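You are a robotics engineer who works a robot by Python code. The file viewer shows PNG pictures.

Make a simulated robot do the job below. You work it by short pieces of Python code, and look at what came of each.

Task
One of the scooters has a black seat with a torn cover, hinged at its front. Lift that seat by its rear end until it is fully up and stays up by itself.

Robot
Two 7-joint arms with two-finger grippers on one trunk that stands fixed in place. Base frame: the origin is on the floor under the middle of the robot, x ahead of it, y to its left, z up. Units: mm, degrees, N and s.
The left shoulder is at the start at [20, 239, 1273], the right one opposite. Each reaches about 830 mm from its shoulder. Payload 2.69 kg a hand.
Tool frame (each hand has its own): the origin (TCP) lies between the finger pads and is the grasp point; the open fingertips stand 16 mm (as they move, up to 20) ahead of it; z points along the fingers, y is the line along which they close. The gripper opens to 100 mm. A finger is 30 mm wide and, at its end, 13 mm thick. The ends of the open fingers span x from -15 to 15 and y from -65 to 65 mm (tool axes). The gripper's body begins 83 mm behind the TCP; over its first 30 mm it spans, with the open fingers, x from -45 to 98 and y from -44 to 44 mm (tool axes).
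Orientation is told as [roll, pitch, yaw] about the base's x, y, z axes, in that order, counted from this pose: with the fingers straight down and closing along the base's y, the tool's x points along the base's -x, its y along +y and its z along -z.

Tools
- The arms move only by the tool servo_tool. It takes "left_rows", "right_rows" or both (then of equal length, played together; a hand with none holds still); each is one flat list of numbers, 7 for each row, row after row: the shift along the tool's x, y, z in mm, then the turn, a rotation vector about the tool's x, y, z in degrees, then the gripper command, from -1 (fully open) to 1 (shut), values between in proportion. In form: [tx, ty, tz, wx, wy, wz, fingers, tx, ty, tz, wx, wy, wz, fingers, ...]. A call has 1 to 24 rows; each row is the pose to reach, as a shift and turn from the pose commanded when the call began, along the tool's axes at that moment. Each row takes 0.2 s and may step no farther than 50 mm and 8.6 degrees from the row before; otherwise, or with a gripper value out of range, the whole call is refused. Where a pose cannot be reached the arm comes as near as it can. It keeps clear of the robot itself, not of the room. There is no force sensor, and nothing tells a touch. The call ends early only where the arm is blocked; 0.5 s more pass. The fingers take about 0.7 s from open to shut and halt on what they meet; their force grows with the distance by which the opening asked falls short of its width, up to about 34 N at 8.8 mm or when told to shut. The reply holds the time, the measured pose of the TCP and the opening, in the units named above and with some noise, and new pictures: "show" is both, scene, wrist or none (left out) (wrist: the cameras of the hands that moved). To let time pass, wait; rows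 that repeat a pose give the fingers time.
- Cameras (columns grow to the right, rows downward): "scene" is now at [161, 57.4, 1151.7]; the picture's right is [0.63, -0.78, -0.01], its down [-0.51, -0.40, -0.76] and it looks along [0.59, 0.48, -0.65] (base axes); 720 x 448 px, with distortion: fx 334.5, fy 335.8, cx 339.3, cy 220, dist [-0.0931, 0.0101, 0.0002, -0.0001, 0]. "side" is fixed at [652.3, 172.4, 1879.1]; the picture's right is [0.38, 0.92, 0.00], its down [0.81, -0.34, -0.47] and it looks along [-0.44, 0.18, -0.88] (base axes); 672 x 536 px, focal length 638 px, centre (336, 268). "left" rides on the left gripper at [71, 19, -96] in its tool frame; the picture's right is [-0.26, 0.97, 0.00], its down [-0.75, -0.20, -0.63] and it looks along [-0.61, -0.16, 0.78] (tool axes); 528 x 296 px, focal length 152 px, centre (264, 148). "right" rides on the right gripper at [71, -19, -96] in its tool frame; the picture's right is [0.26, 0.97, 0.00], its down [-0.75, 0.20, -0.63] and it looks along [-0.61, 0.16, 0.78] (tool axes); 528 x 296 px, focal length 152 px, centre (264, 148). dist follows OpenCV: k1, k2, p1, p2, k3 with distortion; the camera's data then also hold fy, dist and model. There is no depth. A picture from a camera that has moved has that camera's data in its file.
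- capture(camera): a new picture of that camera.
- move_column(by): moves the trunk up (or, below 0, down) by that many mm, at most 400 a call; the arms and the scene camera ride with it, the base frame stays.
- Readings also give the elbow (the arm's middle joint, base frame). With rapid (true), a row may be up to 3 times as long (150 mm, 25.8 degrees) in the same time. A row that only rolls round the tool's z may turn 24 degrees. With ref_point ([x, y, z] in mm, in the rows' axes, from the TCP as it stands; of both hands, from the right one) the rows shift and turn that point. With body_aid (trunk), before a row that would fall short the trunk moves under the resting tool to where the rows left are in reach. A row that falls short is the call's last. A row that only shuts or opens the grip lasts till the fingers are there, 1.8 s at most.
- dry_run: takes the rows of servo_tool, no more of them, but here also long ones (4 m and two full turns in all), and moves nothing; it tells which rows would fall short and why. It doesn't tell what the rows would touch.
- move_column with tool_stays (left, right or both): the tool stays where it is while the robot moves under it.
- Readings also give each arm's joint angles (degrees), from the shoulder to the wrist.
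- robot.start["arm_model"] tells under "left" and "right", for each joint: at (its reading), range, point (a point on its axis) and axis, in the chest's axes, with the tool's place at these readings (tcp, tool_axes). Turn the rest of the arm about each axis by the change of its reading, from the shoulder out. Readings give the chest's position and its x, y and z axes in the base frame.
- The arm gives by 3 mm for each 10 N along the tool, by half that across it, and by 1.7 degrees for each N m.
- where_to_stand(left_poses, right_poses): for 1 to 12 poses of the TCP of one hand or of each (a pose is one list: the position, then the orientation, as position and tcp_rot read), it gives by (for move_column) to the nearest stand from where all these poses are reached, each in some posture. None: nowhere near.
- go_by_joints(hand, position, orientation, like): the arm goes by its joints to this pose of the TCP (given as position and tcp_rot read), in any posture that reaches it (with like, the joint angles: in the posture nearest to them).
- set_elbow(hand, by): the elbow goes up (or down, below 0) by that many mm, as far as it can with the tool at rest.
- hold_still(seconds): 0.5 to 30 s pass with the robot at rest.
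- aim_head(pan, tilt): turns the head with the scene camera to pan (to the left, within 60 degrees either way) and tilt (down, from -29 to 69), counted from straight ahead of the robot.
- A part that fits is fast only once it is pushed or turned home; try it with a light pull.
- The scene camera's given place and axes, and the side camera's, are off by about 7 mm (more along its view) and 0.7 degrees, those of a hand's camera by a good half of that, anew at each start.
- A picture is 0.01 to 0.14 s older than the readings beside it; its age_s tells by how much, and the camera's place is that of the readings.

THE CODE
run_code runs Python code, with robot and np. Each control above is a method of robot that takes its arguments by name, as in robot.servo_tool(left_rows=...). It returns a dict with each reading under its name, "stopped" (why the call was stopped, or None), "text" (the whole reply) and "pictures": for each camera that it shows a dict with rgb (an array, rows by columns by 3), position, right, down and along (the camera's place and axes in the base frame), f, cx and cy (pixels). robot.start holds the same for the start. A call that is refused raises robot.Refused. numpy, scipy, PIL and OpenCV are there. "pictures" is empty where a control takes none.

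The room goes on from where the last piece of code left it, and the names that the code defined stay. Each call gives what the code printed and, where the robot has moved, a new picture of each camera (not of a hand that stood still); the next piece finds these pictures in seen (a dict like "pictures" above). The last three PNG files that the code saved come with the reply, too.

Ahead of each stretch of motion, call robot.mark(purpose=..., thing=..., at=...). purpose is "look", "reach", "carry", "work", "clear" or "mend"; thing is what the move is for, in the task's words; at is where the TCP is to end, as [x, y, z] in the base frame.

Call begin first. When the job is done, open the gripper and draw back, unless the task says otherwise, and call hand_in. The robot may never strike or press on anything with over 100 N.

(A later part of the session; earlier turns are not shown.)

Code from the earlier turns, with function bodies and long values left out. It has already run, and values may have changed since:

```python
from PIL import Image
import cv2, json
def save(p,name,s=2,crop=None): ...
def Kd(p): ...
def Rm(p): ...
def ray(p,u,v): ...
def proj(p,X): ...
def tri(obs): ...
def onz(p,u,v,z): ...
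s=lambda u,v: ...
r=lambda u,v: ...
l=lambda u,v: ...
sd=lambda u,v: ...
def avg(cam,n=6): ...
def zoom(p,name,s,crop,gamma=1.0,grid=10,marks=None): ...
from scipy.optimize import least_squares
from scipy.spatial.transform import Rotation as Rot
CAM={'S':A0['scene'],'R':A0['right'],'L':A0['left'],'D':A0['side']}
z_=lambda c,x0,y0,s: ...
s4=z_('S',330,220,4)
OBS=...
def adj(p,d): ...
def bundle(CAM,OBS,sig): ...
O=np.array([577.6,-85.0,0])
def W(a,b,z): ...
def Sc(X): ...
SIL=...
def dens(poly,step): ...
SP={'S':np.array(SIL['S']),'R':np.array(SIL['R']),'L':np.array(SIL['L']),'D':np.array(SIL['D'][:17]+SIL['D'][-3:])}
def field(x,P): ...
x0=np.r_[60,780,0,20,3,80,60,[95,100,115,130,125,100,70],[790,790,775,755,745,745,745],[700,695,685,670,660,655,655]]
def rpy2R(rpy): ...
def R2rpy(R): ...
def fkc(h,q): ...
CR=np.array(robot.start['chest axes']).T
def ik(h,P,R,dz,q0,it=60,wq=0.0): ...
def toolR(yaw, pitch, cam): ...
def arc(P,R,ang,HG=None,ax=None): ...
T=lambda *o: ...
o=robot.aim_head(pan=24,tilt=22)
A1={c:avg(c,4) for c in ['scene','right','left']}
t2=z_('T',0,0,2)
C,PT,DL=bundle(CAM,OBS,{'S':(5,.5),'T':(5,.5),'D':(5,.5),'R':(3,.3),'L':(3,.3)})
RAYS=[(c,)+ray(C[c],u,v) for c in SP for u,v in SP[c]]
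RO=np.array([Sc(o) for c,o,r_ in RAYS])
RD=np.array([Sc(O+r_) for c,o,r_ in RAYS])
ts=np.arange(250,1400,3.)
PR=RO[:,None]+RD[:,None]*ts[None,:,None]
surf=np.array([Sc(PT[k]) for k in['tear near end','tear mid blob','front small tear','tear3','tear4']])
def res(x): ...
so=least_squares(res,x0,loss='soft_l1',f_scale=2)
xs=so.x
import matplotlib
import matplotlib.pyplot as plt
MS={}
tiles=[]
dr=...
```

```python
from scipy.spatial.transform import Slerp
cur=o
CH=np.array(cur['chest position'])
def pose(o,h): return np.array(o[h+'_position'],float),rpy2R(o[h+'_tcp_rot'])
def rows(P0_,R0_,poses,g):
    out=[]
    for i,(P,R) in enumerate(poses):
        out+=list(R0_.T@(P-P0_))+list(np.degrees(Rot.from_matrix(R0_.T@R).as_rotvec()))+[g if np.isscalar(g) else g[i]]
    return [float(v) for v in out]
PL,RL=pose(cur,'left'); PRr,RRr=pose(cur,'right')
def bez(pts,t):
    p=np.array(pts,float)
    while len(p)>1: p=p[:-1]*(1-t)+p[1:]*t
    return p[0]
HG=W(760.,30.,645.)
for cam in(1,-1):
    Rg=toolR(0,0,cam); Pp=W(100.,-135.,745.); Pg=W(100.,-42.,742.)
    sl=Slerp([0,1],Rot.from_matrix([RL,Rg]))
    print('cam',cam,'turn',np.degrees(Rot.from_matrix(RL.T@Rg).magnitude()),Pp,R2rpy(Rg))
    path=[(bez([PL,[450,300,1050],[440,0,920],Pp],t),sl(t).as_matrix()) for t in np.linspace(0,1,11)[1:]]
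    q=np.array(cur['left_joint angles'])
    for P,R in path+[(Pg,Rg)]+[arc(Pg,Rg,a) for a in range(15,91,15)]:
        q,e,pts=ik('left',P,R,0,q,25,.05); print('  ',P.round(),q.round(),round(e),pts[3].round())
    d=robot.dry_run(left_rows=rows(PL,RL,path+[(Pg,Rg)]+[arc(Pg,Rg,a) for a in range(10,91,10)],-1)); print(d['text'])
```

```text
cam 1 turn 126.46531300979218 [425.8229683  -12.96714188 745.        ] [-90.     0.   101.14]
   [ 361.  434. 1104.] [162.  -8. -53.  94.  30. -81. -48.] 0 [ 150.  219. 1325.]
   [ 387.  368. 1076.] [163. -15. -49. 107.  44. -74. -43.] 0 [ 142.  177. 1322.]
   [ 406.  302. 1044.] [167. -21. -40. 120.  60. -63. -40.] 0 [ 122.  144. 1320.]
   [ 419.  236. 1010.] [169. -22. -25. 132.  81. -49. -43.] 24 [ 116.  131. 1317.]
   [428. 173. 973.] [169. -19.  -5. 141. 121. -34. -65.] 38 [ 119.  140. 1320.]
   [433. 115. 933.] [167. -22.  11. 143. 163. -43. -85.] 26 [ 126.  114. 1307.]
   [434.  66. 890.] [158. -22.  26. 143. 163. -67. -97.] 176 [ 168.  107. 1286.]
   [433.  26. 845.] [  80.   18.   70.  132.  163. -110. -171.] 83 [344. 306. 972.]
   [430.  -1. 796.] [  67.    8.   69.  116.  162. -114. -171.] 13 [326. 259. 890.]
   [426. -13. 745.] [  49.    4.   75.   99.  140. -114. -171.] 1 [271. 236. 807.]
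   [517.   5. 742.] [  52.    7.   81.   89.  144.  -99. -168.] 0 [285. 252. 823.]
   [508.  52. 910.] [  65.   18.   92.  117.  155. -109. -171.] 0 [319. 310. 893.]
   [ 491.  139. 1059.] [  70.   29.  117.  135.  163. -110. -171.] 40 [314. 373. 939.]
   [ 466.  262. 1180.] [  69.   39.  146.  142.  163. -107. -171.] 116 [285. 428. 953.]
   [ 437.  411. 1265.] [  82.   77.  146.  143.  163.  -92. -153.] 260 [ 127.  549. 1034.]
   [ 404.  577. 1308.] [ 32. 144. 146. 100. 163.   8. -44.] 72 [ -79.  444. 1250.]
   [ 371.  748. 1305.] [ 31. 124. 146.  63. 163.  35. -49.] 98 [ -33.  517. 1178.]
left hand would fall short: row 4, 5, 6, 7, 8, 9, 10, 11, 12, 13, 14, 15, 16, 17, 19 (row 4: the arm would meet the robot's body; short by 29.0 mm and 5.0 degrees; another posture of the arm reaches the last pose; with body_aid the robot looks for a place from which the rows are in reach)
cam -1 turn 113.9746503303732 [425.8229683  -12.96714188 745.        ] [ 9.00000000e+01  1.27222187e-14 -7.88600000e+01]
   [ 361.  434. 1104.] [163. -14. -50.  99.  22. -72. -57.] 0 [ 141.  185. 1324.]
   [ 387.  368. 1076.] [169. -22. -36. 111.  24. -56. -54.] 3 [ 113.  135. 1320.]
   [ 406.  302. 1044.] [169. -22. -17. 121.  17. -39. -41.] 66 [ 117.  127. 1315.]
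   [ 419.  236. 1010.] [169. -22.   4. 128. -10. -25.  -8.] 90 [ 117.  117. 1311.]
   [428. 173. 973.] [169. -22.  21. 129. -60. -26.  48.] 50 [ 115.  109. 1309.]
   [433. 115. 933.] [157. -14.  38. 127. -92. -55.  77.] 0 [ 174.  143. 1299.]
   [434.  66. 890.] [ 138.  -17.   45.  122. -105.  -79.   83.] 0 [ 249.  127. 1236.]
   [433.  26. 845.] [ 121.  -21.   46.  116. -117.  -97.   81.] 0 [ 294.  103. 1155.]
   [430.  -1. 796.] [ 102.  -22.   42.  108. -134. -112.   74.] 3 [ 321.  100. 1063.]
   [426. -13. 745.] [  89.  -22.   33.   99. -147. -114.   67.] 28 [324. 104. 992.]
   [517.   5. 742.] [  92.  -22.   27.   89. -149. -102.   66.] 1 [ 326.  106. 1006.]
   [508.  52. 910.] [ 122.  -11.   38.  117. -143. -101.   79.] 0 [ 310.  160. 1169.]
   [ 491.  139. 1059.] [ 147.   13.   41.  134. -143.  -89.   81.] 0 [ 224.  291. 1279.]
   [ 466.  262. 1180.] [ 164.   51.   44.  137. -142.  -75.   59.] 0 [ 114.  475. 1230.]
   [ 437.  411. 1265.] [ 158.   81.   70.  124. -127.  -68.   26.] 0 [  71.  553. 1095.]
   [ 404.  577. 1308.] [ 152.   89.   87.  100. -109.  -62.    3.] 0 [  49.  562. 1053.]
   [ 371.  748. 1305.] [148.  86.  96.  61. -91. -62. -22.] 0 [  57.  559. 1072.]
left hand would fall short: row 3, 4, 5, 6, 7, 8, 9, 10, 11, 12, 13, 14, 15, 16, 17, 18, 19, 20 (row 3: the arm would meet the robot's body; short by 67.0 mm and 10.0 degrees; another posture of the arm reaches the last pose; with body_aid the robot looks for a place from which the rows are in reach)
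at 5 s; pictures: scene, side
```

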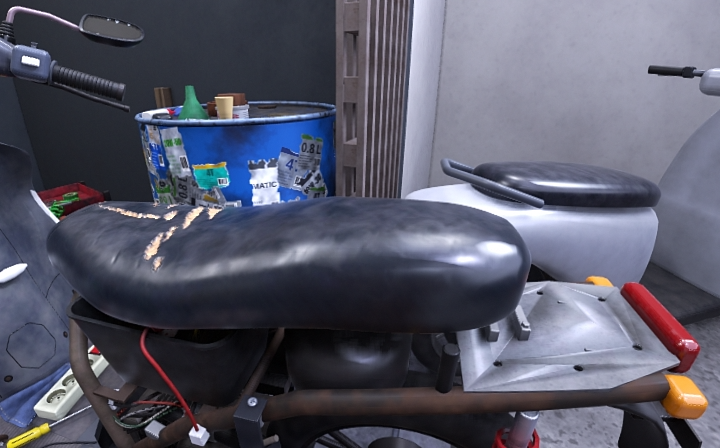

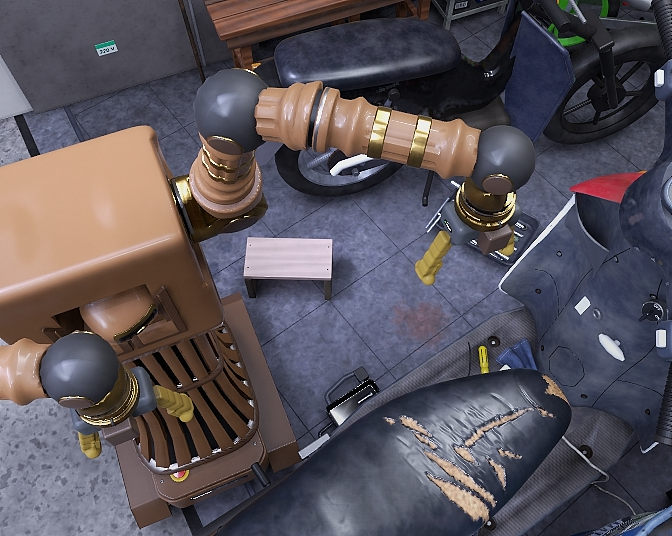

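```python
def fk(h,q):
    p,R,pts,axs=fkc(h,q); b=CH+[15,0,0]
    return b+CR@p,CR@R,b+pts@CR.T
q0=np.array(cur['left_joint angles'])
print(fk('left',q0)[0],PL)
for cam,seeds in((1,[[79,-9,42,86,15,100,51],[55,6,75,86,-22,98,20]]),(-1,[[88,-22,27,86,-147,-93,66]])):
  for sd_ in seeds:
    Rg=toolR(-8,0,cam); Pp=W(108.,-125.,745.)
    q1,e,_=ik('left',Pp,Rg,0,sd_,40,0); print(cam,q1.round(),e)
    for t in np.linspace(0,1,9):
        P,R,pts=fk('left',q0+(q1-q0)*t); print('    ',P.round(),np.round(Sc(P)),'dir',R[:,2].round(2),'wr',pts[5].round(),'el',pts[3].round(),'dev',round(np.linalg.norm(np.cross(P-PL,(Pp-PL)/np.linalg.norm(Pp-PL)))))
```

```text
[ 320.91143626  495.61362209 1136.74835055] [ 328.3  494.9 1129.1]
1 [ 89. -19.  32. 105.  20. 114.  65.] 13.631030311975989
     [ 321.  496. 1137.] [ 619. -140. 1137.] dir [ 0.02 -0.   -1.  ] wr [ 317.  496. 1342.] el [ 137.  258. 1330.] dev 9
     [ 434.  493. 1068.] [ 595.  -29. 1068.] dir [ 0.14  0.24 -0.96] wr [ 406.  443. 1265.] el [ 190.  241. 1307.] dev 109
     [534. 456. 990.] [539.  62. 990.] dir [ 0.33  0.36 -0.88] wr [ 468.  382. 1170.] el [ 236.  224. 1274.] dev 203
     [606. 385. 907.] [456. 119. 907.] dir [ 0.54  0.34 -0.77] wr [ 496.  316. 1065.] el [ 275.  207. 1235.] dev 261
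     [638. 293. 827.] [359. 133. 827.] dir [ 0.72  0.23 -0.66] wr [491. 245. 962.] el [ 305.  189. 1189.] dev 274
     [629. 193. 764.] [262. 104. 764.] dir [ 0.85  0.09 -0.52] wr [454. 174. 870.] el [ 326.  171. 1140.] dev 243
     [584. 101. 727.] [182.  42. 727.] dir [ 0.93 -0.02 -0.36] wr [392. 106. 800.] el [ 337.  154. 1090.] dev 178
     [515.  33. 719.] [127. -39. 719.] dir [ 0.98 -0.05 -0.19] wr [314.  42. 757.] el [ 338.  137. 1040.] dev 92
     [434.  -7. 736.] [ 104. -126.  736.] dir [ 1.    0.03 -0.04] wr [229. -14. 745.] el [331. 120. 992.] dev 5
1 [ 58.   9.  67. 105. -34. 111.  16.] 0.005109671855994876
     [ 321.  496. 1137.] [ 619. -140. 1137.] dir [ 0.02 -0.   -1.  ] wr [ 317.  496. 1342.] el [ 137.  258. 1330.] dev 9
     [ 431.  494. 1020.] [ 596.  -32. 1020.] dir [ 0.    0.23 -0.97] wr [ 430.  447. 1220.] el [ 209.  259. 1294.] dev 124
     [516. 443. 886.] [530.  41. 886.] dir [ 0.14  0.29 -0.95] wr [ 488.  383. 1080.] el [ 270.  259. 1243.] dev 222
     [558. 339. 753.] [420.  63. 753.] dir [ 0.32  0.16 -0.93] wr [493. 307. 945.] el [ 315.  258. 1180.] dev 263
     [553. 201. 657.] [285.  31. 657.] dir [ 0.48 -0.13 -0.87] wr [455. 227. 835.] el [ 343.  257. 1111.] dev 237
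     [516.  63. 623.] [157. -32. 623.] dir [ 0.61 -0.42 -0.68] wr [392. 149. 762.] el [ 354.  257. 1039.] dev 157
     [478. -32. 651.] [ 72. -88. 651.] dir [ 0.75 -0.54 -0.38] wr [323.  79. 728.] el [350. 257. 968.] dev 64
     [455. -53. 706.] [  55. -114.  706.] dir [ 0.92 -0.37 -0.1 ] wr [266.  23. 727.] el [330. 258. 901.] dev 10
     [434.  -3. 745.] [ 108. -125.  745.] dir [ 1.    0.05 -0.  ] wr [229. -14. 745.] el [298. 261. 841.] dev 0
-1 [  91.  -22.   30.  105. -155. -114.   69.] 5.1027057444973245
     [ 321.  496. 1137.] [ 619. -140. 1137.] dir [ 0.02 -0.   -1.  ] wr [ 317.  496. 1342.] el [ 137.  258. 1330.] dev 9
     [ 311.  480. 1090.] [ 605. -152. 1090.] dir [-0.46  0.18 -0.87] wr [ 405.  442. 1269.] el [ 188.  239. 1307.] dev 31
     [ 318.  474. 1070.] [ 598. -147. 1070.] dir [-0.72  0.45 -0.52] wr [ 466.  381. 1177.] el [ 234.  220. 1276.] dev 39
     [ 357.  463. 1055.] [ 580. -111. 1055.] dir [-0.68  0.73 -0.1 ] wr [ 496.  314. 1075.] el [ 272.  201. 1238.] dev 42
     [ 420.  430. 1021.] [ 535.  -55. 1021.] dir [-0.35  0.91  0.23] wr [493. 244. 973.] el [ 301.  181. 1194.] dev 85
     [484. 362. 957.] [457.  -5. 957.] dir [0.13 0.92 0.37] wr [458. 174. 881.] el [ 321.  162. 1146.] dev 131
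     [518. 259. 871.] [349.   8. 871.] dir [0.59 0.75 0.3 ] wr [397. 106. 808.] el [ 331.  142. 1098.] dev 143
     [501. 131. 789.] [227. -33. 789.] dir [0.89 0.43 0.13] wr [318.  43. 762.] el [ 333.  123. 1049.] dev 100
     [436.  -1. 742.] [ 110. -123.  742.] dir [ 1.    0.06 -0.01] wr [231. -13. 745.] el [ 325.  105. 1003.] dev 4
at 5 s; pictures: none, as the robot has not moved
```

```python
def seatclear(P,R):
    pts=np.array([P+R@np.array([x,y,z]) for x,y,z in[(sx*15,sy*65,16) for sx in(1,-1) for sy in(1,-1)]+[(98,44,-83),(98,-44,-83),(-45,44,-83),(-45,-44,-83)]])
    s=Sc(pts); top=np.interp(s[:,0],[60,200,480,800],[795,795,750,750])
    d=np.c_[np.clip(np.abs(s[:,1]-10)-130,0,None),np.clip(s[:,2]-top,0,None),np.clip(60-s[:,0],0,None)]
    return np.linalg.norm(d,axis=1).min()
for (a,b,z,yw,pt) in[(120,-80,900,-10,15),(120,-80,950,-10,15),(130,-60,980,-10,10),(150,-40,980,-10,0),(110,-90,930,-15,20),(110,-90,900,-20,25)]:
  for sd_ in([125,-15,40,110,25,100,60],[100,0,60,115,5,105,40]):
    Rg=toolR(yw,pt,1); Pp=W(float(a),float(b),float(z))
    q1,e,pts=ik('left',Pp,Rg,0,sd_,40,0)
    cl=[];dv=[]
    for t in np.linspace(0,1,21):
        P,R,_=fk('left',q0+(q1-q0)*t); cl.append(seatclear(P,R)); dv.append(np.linalg.norm(np.cross(P-PL,(Pp-PL)/np.linalg.norm(Pp-PL))))
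    print((a,b,z,yw,pt),q1.round(),round(e),'el',pts[3].round(),'clear',round(min(cl)),'dev',round(max(dv)))
for (a,b,z,yw,pt) in[(105,-100,745,-8,5),(105,-100,745,0,0),(100,-42,742,0,0),(100,-42,742,-5,0)]:
  for sd_ in([89,-19,32,100,20,104,65],[70,0,55,100,-10,105,35],[55,6,75,86,-22,98,20]):
    q1,e,pts=ik('left',W(float(a),float(b),float(z)),toolR(yw,pt,1),0,sd_,40,0); print((a,b,z,yw,pt),q1.round(),round(e),'el',pts[3].round())
print(d.keys())
```

```text
(120, -80, 900, -10, 15) [125.  -4.  47. 124.  37.  88.  56.] 0 el [ 305.  193. 1191.] clear 7 dev 201
(120, -80, 900, -10, 15) [103.  11.  65. 124.  22. 103.  32.] 0 el [ 348.  273. 1084.] clear 0 dev 224
(120, -80, 950, -10, 15) [132.  -1.  51. 126.  42.  85.  52.] 0 el [ 283.  212. 1226.] clear 51 dev 197
(120, -80, 950, -10, 15) [108.  13.  70. 126.  28. 102.  28.] 0 el [ 339.  284. 1115.] clear 0 dev 226
(130, -60, 980, -10, 10) [135.   1.  48. 126.  39.  84.  52.] 0 el [ 272.  223. 1240.] clear 77 dev 192
(130, -60, 980, -10, 10) [112.  16.  69. 126.  25. 100.  27.] 0 el [ 331.  300. 1133.] clear 10 dev 225
(150, -40, 980, -10, 0) [133.  -1.  40. 126.  28.  91.  59.] 0 el [ 282.  215. 1228.] clear 78 dev 196
(150, -40, 980, -10, 0) [112.  17.  60. 126.  12. 101.  31.] 0 el [ 330.  308. 1130.] clear 13 dev 228
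(110, -90, 930, -15, 20) [132.  -0.  51. 127.  41.  79.  51.] 0 el [ 284.  216. 1225.] clear 34 dev 193
(110, -90, 930, -15, 20) [108.  14.  70. 127.  30.  96.  27.] 0 el [ 339.  288. 1113.] clear 0 dev 222
(110, -90, 900, -20, 25) [130.   1.  47. 128.  37.  71.  51.] 0 el [ 290.  223. 1218.] clear 11 dev 185
(110, -90, 900, -20, 25) [108.  16.  67. 128.  29.  87.  26.] 0 el [ 338.  302. 1109.] clear 0 dev 211
(105, -100, 745, -8, 5) [ 93. -17.  33. 105.  22. 108.  64.] 0 el [ 335.  129. 1014.]
(105, -100, 745, -8, 5) [ 73.   3.  55. 105. -10. 111.  33.] 0 el [336. 232. 916.]
(105, -100, 745, -8, 5) [ 59.  10.  70. 105. -28. 106.  16.] 0 el [302. 270. 850.]
(105, -100, 745, 0, 0) [ 89. -20.  34.  97.  28. 114.  64.] 0 el [327. 112. 993.]
(105, -100, 745, 0, 0) [ 64.   2.  63.  97. -21. 114.  24.] 12 el [315. 225. 869.]
(105, -100, 745, 0, 0) [ 57.   5.  70.  97. -30. 113.  16.] 0 el [297. 240. 839.]
(100, -42, 742, 0, 0) [ 89. -18.  32.  89.  25. 104.  61.] 0 el [333. 126. 994.]
(100, -42, 742, 0, 0) [ 72.  -0.  57.  89.  -9. 108.  34.] 0 el [332. 214. 908.]
(100, -42, 742, 0, 0) [ 59.   6.  73.  89. -28. 103.  19.] 0 el [304. 244. 850.]
(100, -42, 742, -5, 0) [ 90. -17.  30.  92.  21. 103.  63.] 0 el [ 336.  131. 1001.]
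(100, -42, 742, -5, 0) [ 73.   2.  55.  92. -11. 105.  35.] 0 el [336. 226. 915.]
(100, -42, 742, -5, 0) [ 60.   9.  72.  92. -29.  99.  19.] 0 el [307. 260. 855.]
dict_keys(['stopped', 'text', 'left hand would fall short', 'pictures'])
at 5 s; pictures: none, as the robot has not moved
```

```python
def ease(n,k=.55):
    t=np.linspace(0,1,n+1)[1:]; return (1-k)*t+k*(3*t*t-2*t**3)
Pt=np.array([340.,-290.,1076.])
rr=rows(PRr,RRr,[(PRr+(Pt-PRr)*t,RRr) for t in ease(9)],-1)
d=robot.dry_run(right_rows=rr); print(d['text'])
assert 'row' not in str(d.get('right hand would fall short','')), 'short'
robot.mark(purpose='clear',thing='right hand out of the way of the seat and the left arm',at=Pt.tolist())
o=robot.servo_tool(right_rows=rr); print(o['stopped'],o['right_position'],o['right_elbow'])
Pw=W(130.,-60.,985.); Rw=toolR(-10,10,1)
robot.mark(purpose='reach',thing='rear end of the torn black seat',at=Pw.round().tolist())
try:
    o=robot.go_by_joints(hand='left',position=Pw.tolist(),orientation=R2rpy(Rw).tolist(),like=[135,1,48,126,39,84,52]); print(o['text'])
except robot.Refused as e: print('refused',e)
```

```text
every row is in reach
None [337.8, -288.0, 1075.8] [124.4, -497.9, 1187.4]
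clock: 12.7
left_position: [494.0, 31.2, 984.1]
left_tcp_rot: [-79.9, -0.3, 91.1]
left_opening: 100.0
left_joint angles: [137.8, 1.6, 49.3, 126.8, 39.9, 83.8, 50.9]
left_elbow: [251.6, 229.7, 1247.8]
right_position: [337.8, -288.5, 1076.1]
right_tcp_rot: [-0.3, 0.1, 0.1]
right_opening: 100.2
right_joint angles: [151.1, 57.5, 65.7, 111.0, 128.4, 105.5, -128.1]
right_elbow: [122.8, -496.0, 1187.6]
trunk travel left (down, up): [-250.0, 440.0]
chest position: [18.8, 0.2, 1021.3]
chest axes: [[0.9999, 0.0, -0.0172], [0.0, 1.0, 0.0], [0.0172, 0.0, 0.9999]]
head pan, tilt: [23.9, 22.0]
at 13 s; pictures: scene, right, left, side
```

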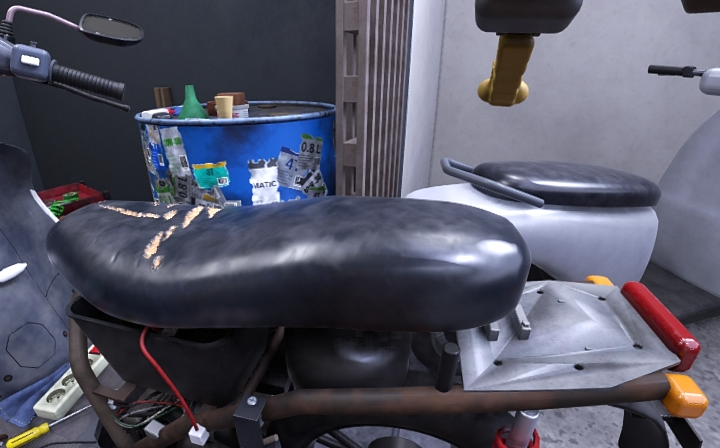

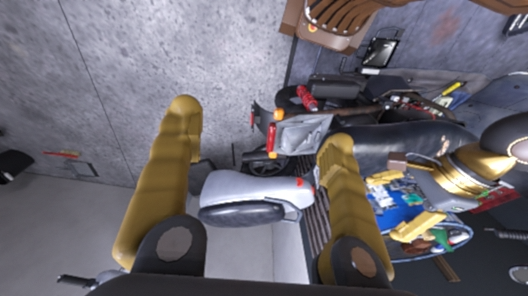

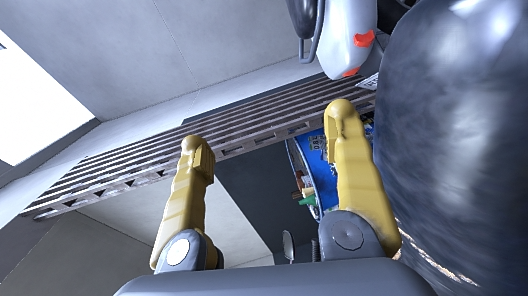

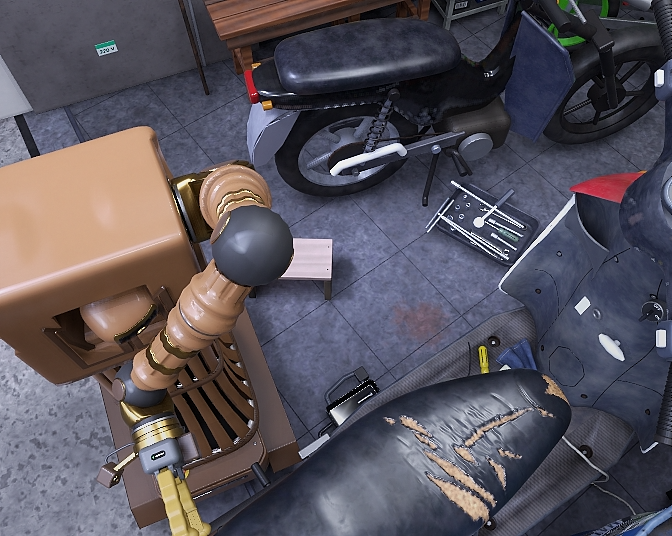

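```python
Pc,Rc=Pw.copy(),Rw.copy()
Pp=W(103.,-112.,742.); Rp=toolR(-6,4,1)
sl=Slerp([0,1],Rot.from_matrix([Rc,Rp]))
down=[(bez([Pc,W(115.,-125.,930.),W(105.,-125.,820.),Pp],t),sl(t).as_matrix()) for t in ease(9)]
Pg=W(103.,-42.,742.); Rg=toolR(-3,0,1)
full=down+[(Pg,Rg)]+[arc(Pg,Rg,a) for a in range(7,99,7)]
print(len(full),robot.dry_run(left_rows=rows(Pc,Rc,full,-1))['text'])
print([np.round(Sc(p)).tolist() for p,_ in down])
```

```text
24 every row is in reach
[[127.0, -73.0, 973.0], [123.0, -88.0, 953.0], [118.0, -102.0, 925.0], [114.0, -112.0, 891.0], [110.0, -117.0, 853.0], [107.0, -119.0, 817.0], [105.0, -117.0, 784.0], [104.0, -114.0, 759.0], [103.0, -112.0, 742.0]]
at 13 s; pictures: scene, side
```

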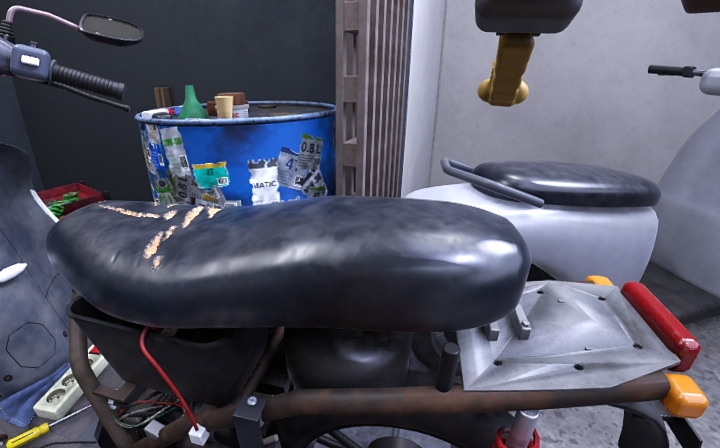

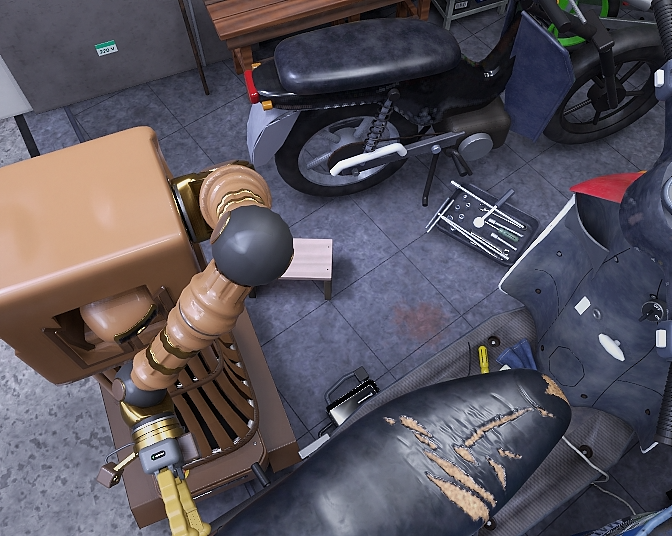

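```python
def go(poses,g,show='none'):
    global Pc,Rc
    o=robot.servo_tool(left_rows=rows(Pc,Rc,poses,g),show=show)
    if o['stopped'] is None: Pc,Rc=poses[-1]
    P,R=pose(o,'left')
    print('stopped',o['stopped'],'| tcp',P,np.round(Sc(P),1),'err tool',np.round(R.T@(P-poses[-1][0]),1),np.round(np.degrees(Rot.from_matrix(poses[-1][1].T@R).as_rotvec()),1),'open',o['left_opening'],'q',o['left_joint angles'],'elbow',o['left_elbow'],'chest',o['chest position'])
    return o
A2={'left':avg('left',3),'right':avg('right',3)}
robot.mark(purpose='reach',thing='rear end of the torn black seat',at=Pp.round().tolist())
o=go(down,-1)
A3={c:avg(c,3) for c in['scene','left','right']}
zoom(A3['left'],'l.png',3,(0,0,528,296),.7,20)
zoom(A3['right'],'r.png',6,(240,70,460,220),.7,20)
```

```text
stopped None | tcp [447.   -5.6 743. ] [ 103.1 -112.8  743. ] err tool [-0.1 -0.9 -0.9] [ 0.1 -0.1 -0.2] open 100.0 q [92.1, -18.4, 35.1, 105.1, 24.2, 113.1, 64.0] elbow [322.8, 121.3, 1006.6] chest [17.3, 0.0, 1018.6]
at 15 s; pictures: scene, left, side, l.png, r.png
```

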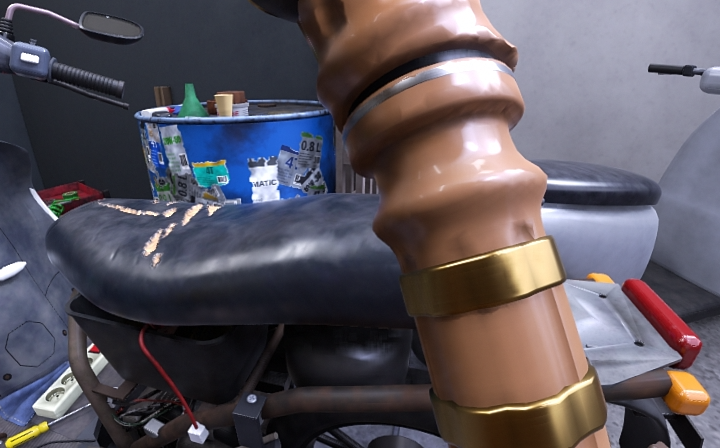

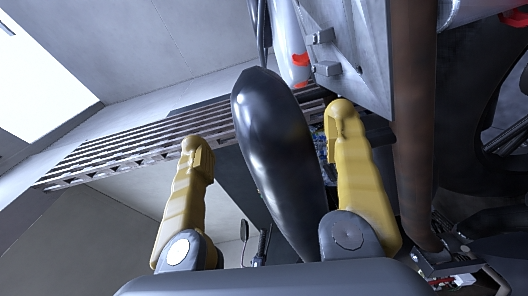

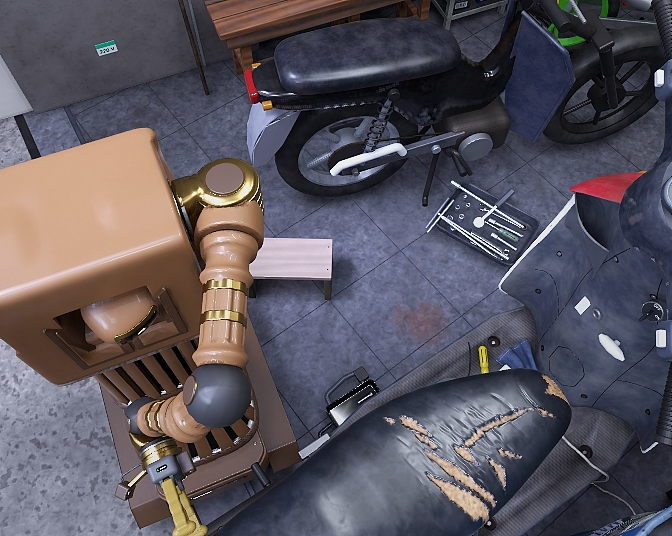

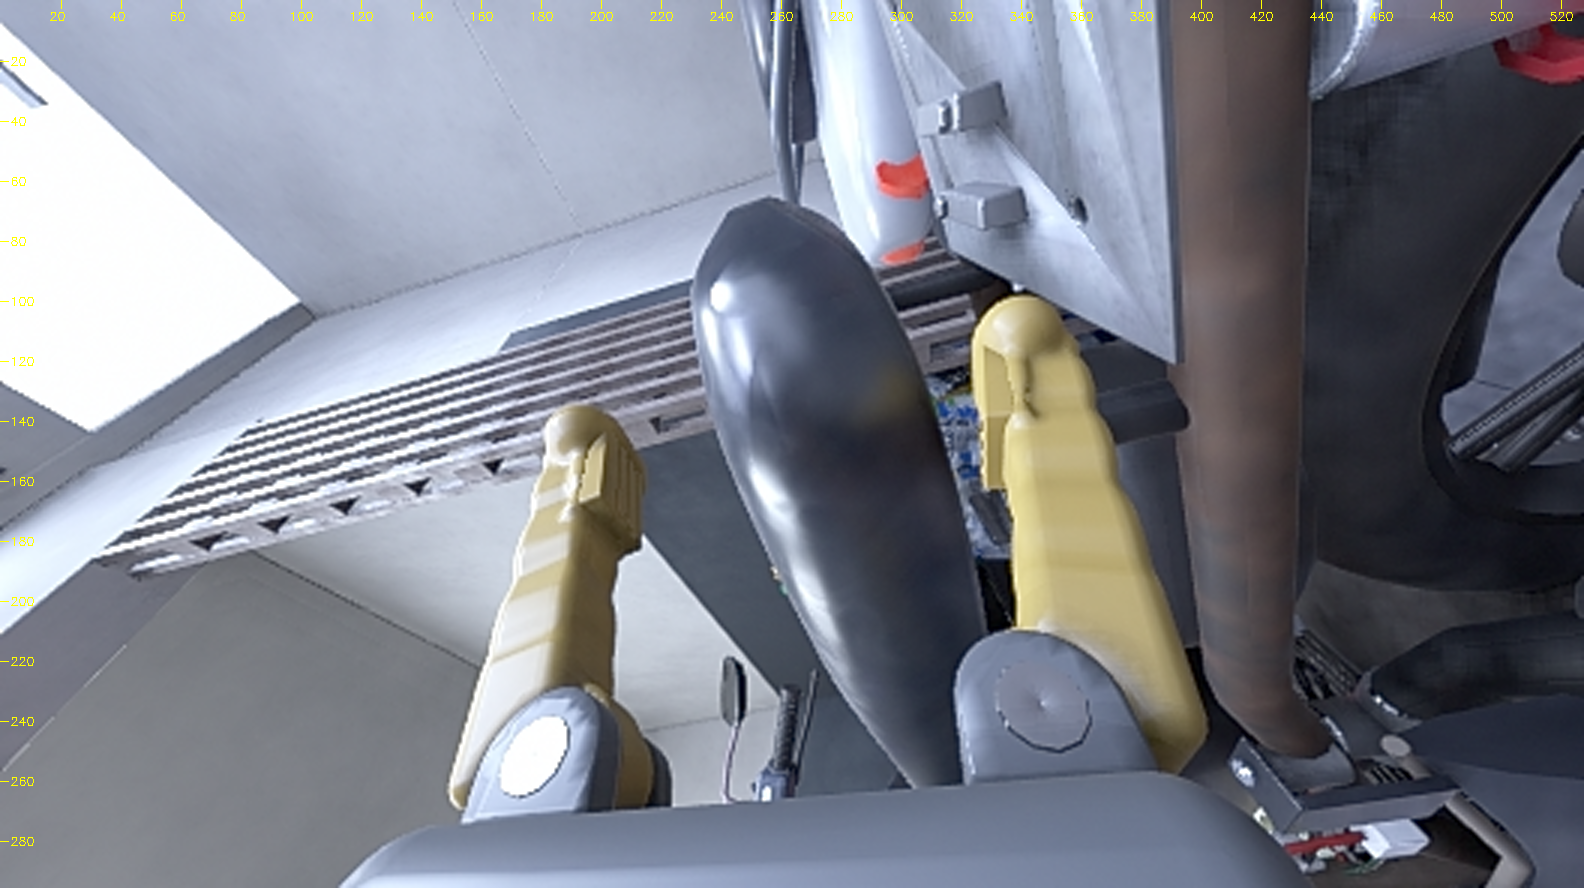

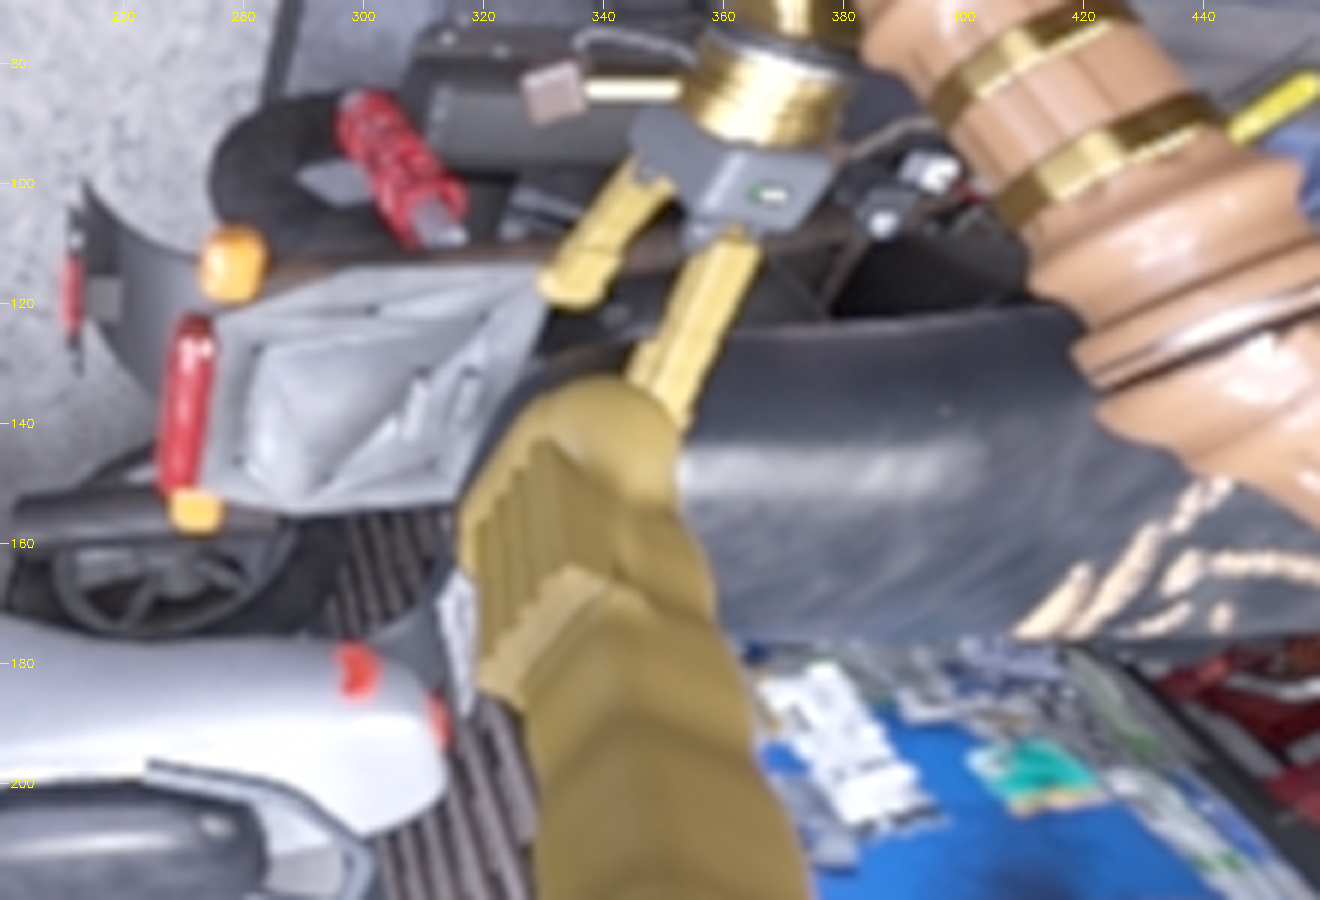

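```python
m3=z_('M',0,0,3)
C['M']=A3['left']
for k,uv in{'hA':(1078,208),'plate corner':(1176,362),'bracket bolt':(1243,772),'switch':(768,795)}.items(): print(k,proj(C['M'],PT[k])[0].round(1),np.round(m3(*uv)[1:],1))
SP['M']=np.array([m3(*p)[1:] for p in[(770,197),(800,207),(840,232),(880,285),(910,345),(935,410),(960,500),(978,590),(985,635),(1000,800),(925,800),(860,710),(800,620),(760,530),(725,440),(700,350),(693,290),(700,260),(727,213)]])
m=np.zeros((2400,3000),np.uint8); cv2.fillPoly(m,[np.round((SP['M']+.5)*4).astype(np.int32)],1); MS['M']=m
tiles=[]
for a in(75,88,100,112,125,150):
    B,Z=np.meshgrid(np.arange(-120,120,.5),np.arange(830,650,-.5))
    im=np.full(B.shape+(3,),255,np.uint8)
    for b in range(-100,120,20): im[:,int((b+120)*2)]=220; cv2.putText(im,str(b),(int((b+120)*2),355),0,.35,(0,0,0))
    for z in range(660,830,20): im[int((830-z)*2)]=220; cv2.putText(im,str(z),(0,int((830-z)*2)),0,.4,(0,0,0))
    for c,col in zip('STRLM',[(255,0,0),(0,170,0),(0,0,255),(255,0,255),(0,0,0)]):
        uv=np.round((proj(C[c],W(B.ravel()*0+a,B.ravel(),Z.ravel()))+.5)*4).astype(int)
        dr(MS[c][np.clip(uv[:,1],0,2399),np.clip(uv[:,0],0,2999)].reshape(B.shape),col)
    cv2.putText(im,'a=%d'%a,(200,20),0,.6,(0,0,0)); tiles.append(im)
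Image.fromarray(np.vstack([np.hstack(tiles[:3]),np.hstack(tiles[3:])])).save('sec.png')
```

```text
hA [364.1  70.4] [359.  69.]
plate corner [394.3 124. ] [391.7 120.3]
bracket bolt [412.7 258.8] [414. 257.]
switch [253.6 266.2] [255.7 264.7]
at 15 s; pictures: sec.png
```

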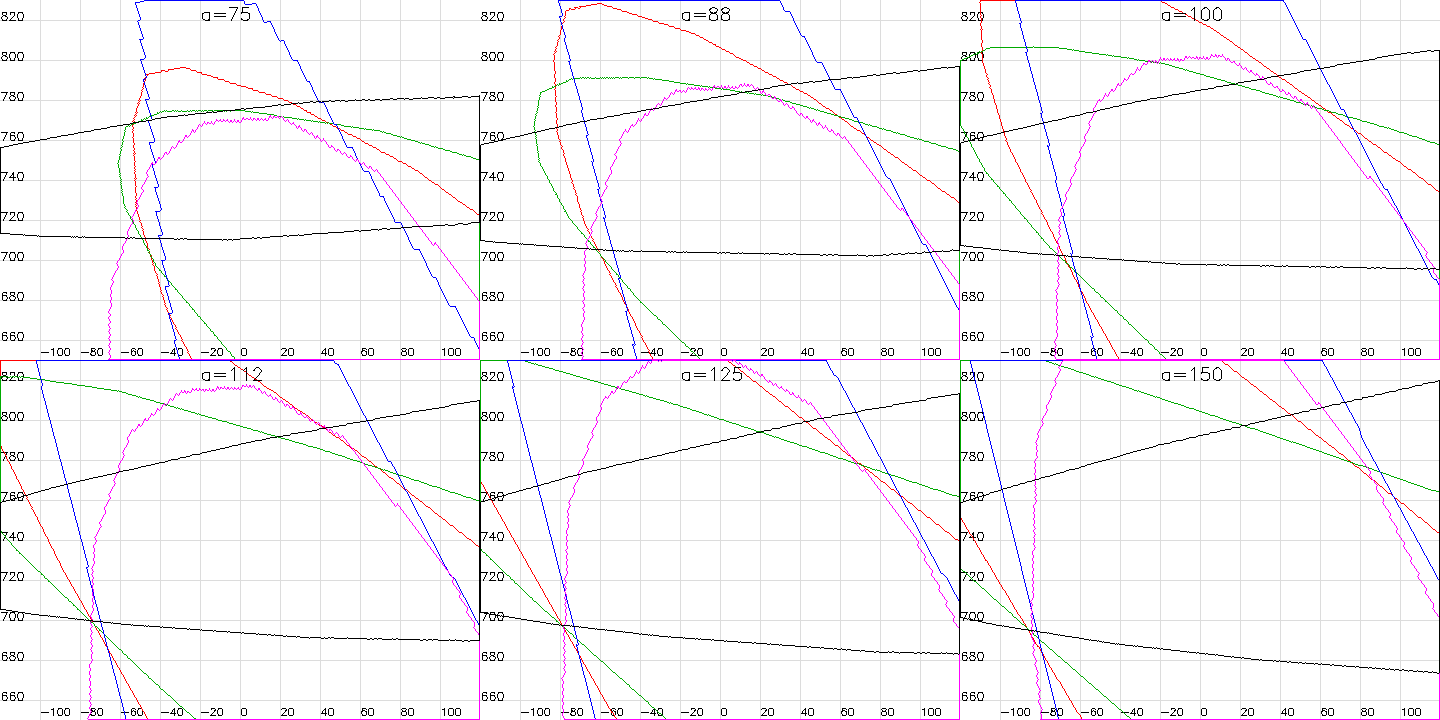

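```python
Pg=W(105.,-36.,738.); Rg=toolR(-3,0,1)
sl=Slerp([0,1],Rot.from_matrix([Rc,Rg]))
ins=[(bez([Pc,W(104.,-85.,737.),Pg],t),sl(min(1,t*1.3)).as_matrix()) for t in ease(6)]
print(robot.dry_run(left_rows=rows(Pc,Rc,ins,-1))['text'])
robot.mark(purpose='reach',thing='rear end of the torn black seat',at=Pg.round().tolist())
o=go(ins,-1)
A4={c:avg(c,3) for c in['scene','left','right','side']}
zoom(A4['left'],'l.png',3,(0,0,528,296),.7,20)
```

```text
every row is in reach
stopped None | tcp [521.9  10.3 737. ] [104.3 -36.2 737. ] err tool [ 0.7  1.  -0.2] [-0.2  0.   0.1] open 100.0 q [89.6, -14.2, 33.1, 92.0, 18.4, 104.7, 59.7] elbow [326.1, 142.6, 994.5] chest [17.5, -0.3, 1019.5]
at 17 s; pictures: scene, left, side, l.png
```

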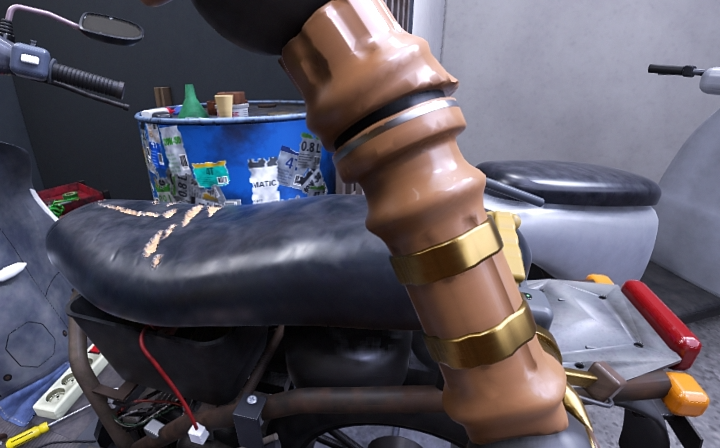

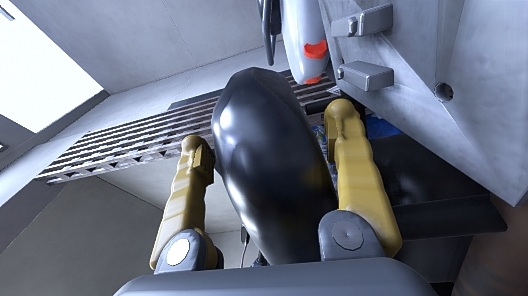

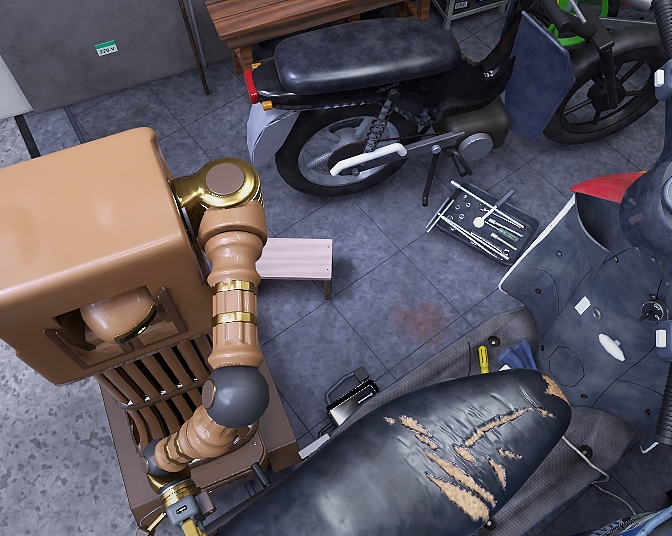

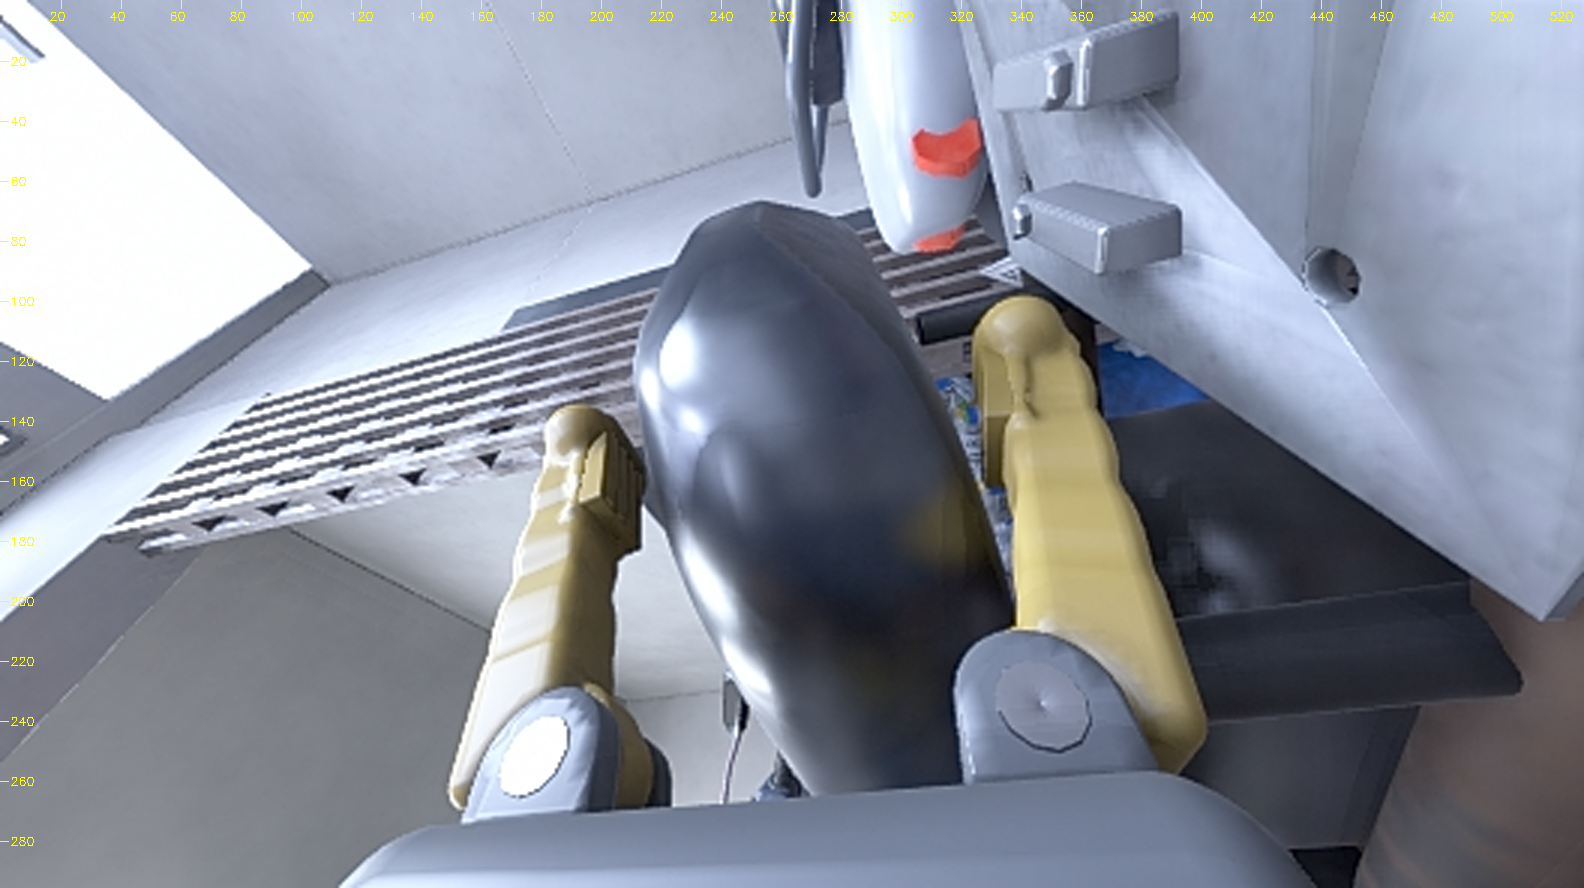

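```python
HG=W(750.,25.,640.)
path=[arc(Pg,Rg,28*t) for t in ease(14,.8)]
print(robot.dry_run(left_rows=rows(Pc,Rc,path,-1))['text'])
robot.mark(purpose='work',thing='lift the torn black seat by its rear end',at=path[-1][0].round().tolist())
o=go(path,-1)
A5={c:avg(c,3) for c in['scene','left','right','side']}
zoom(A5['left'],'l.png',3,(0,0,528,296),.7,20)
zoom(A5['scene'],'s.png',2,(0,0,720,448),.6,20)
zoom(A5['side'],'d.png',4,(330,300,672,536),.8,20)
```

```text
every row is in reach
stopped None | tcp [ 499.4  128.5 1027.7] [ 224.6  -35.5 1027.7] err tool [0.9 2.4 0.6] [-0.2  0.1 -0.2] open 100.0 q [129.8, 22.7, 52.3, 134.9, 22.3, 101.1, 66.4] elbow [268.7, 341.4, 1201.7] chest [17.6, -1.1, 1020.2]
at 20 s; pictures: scene, left, side, l.png, s.png, d.png
```

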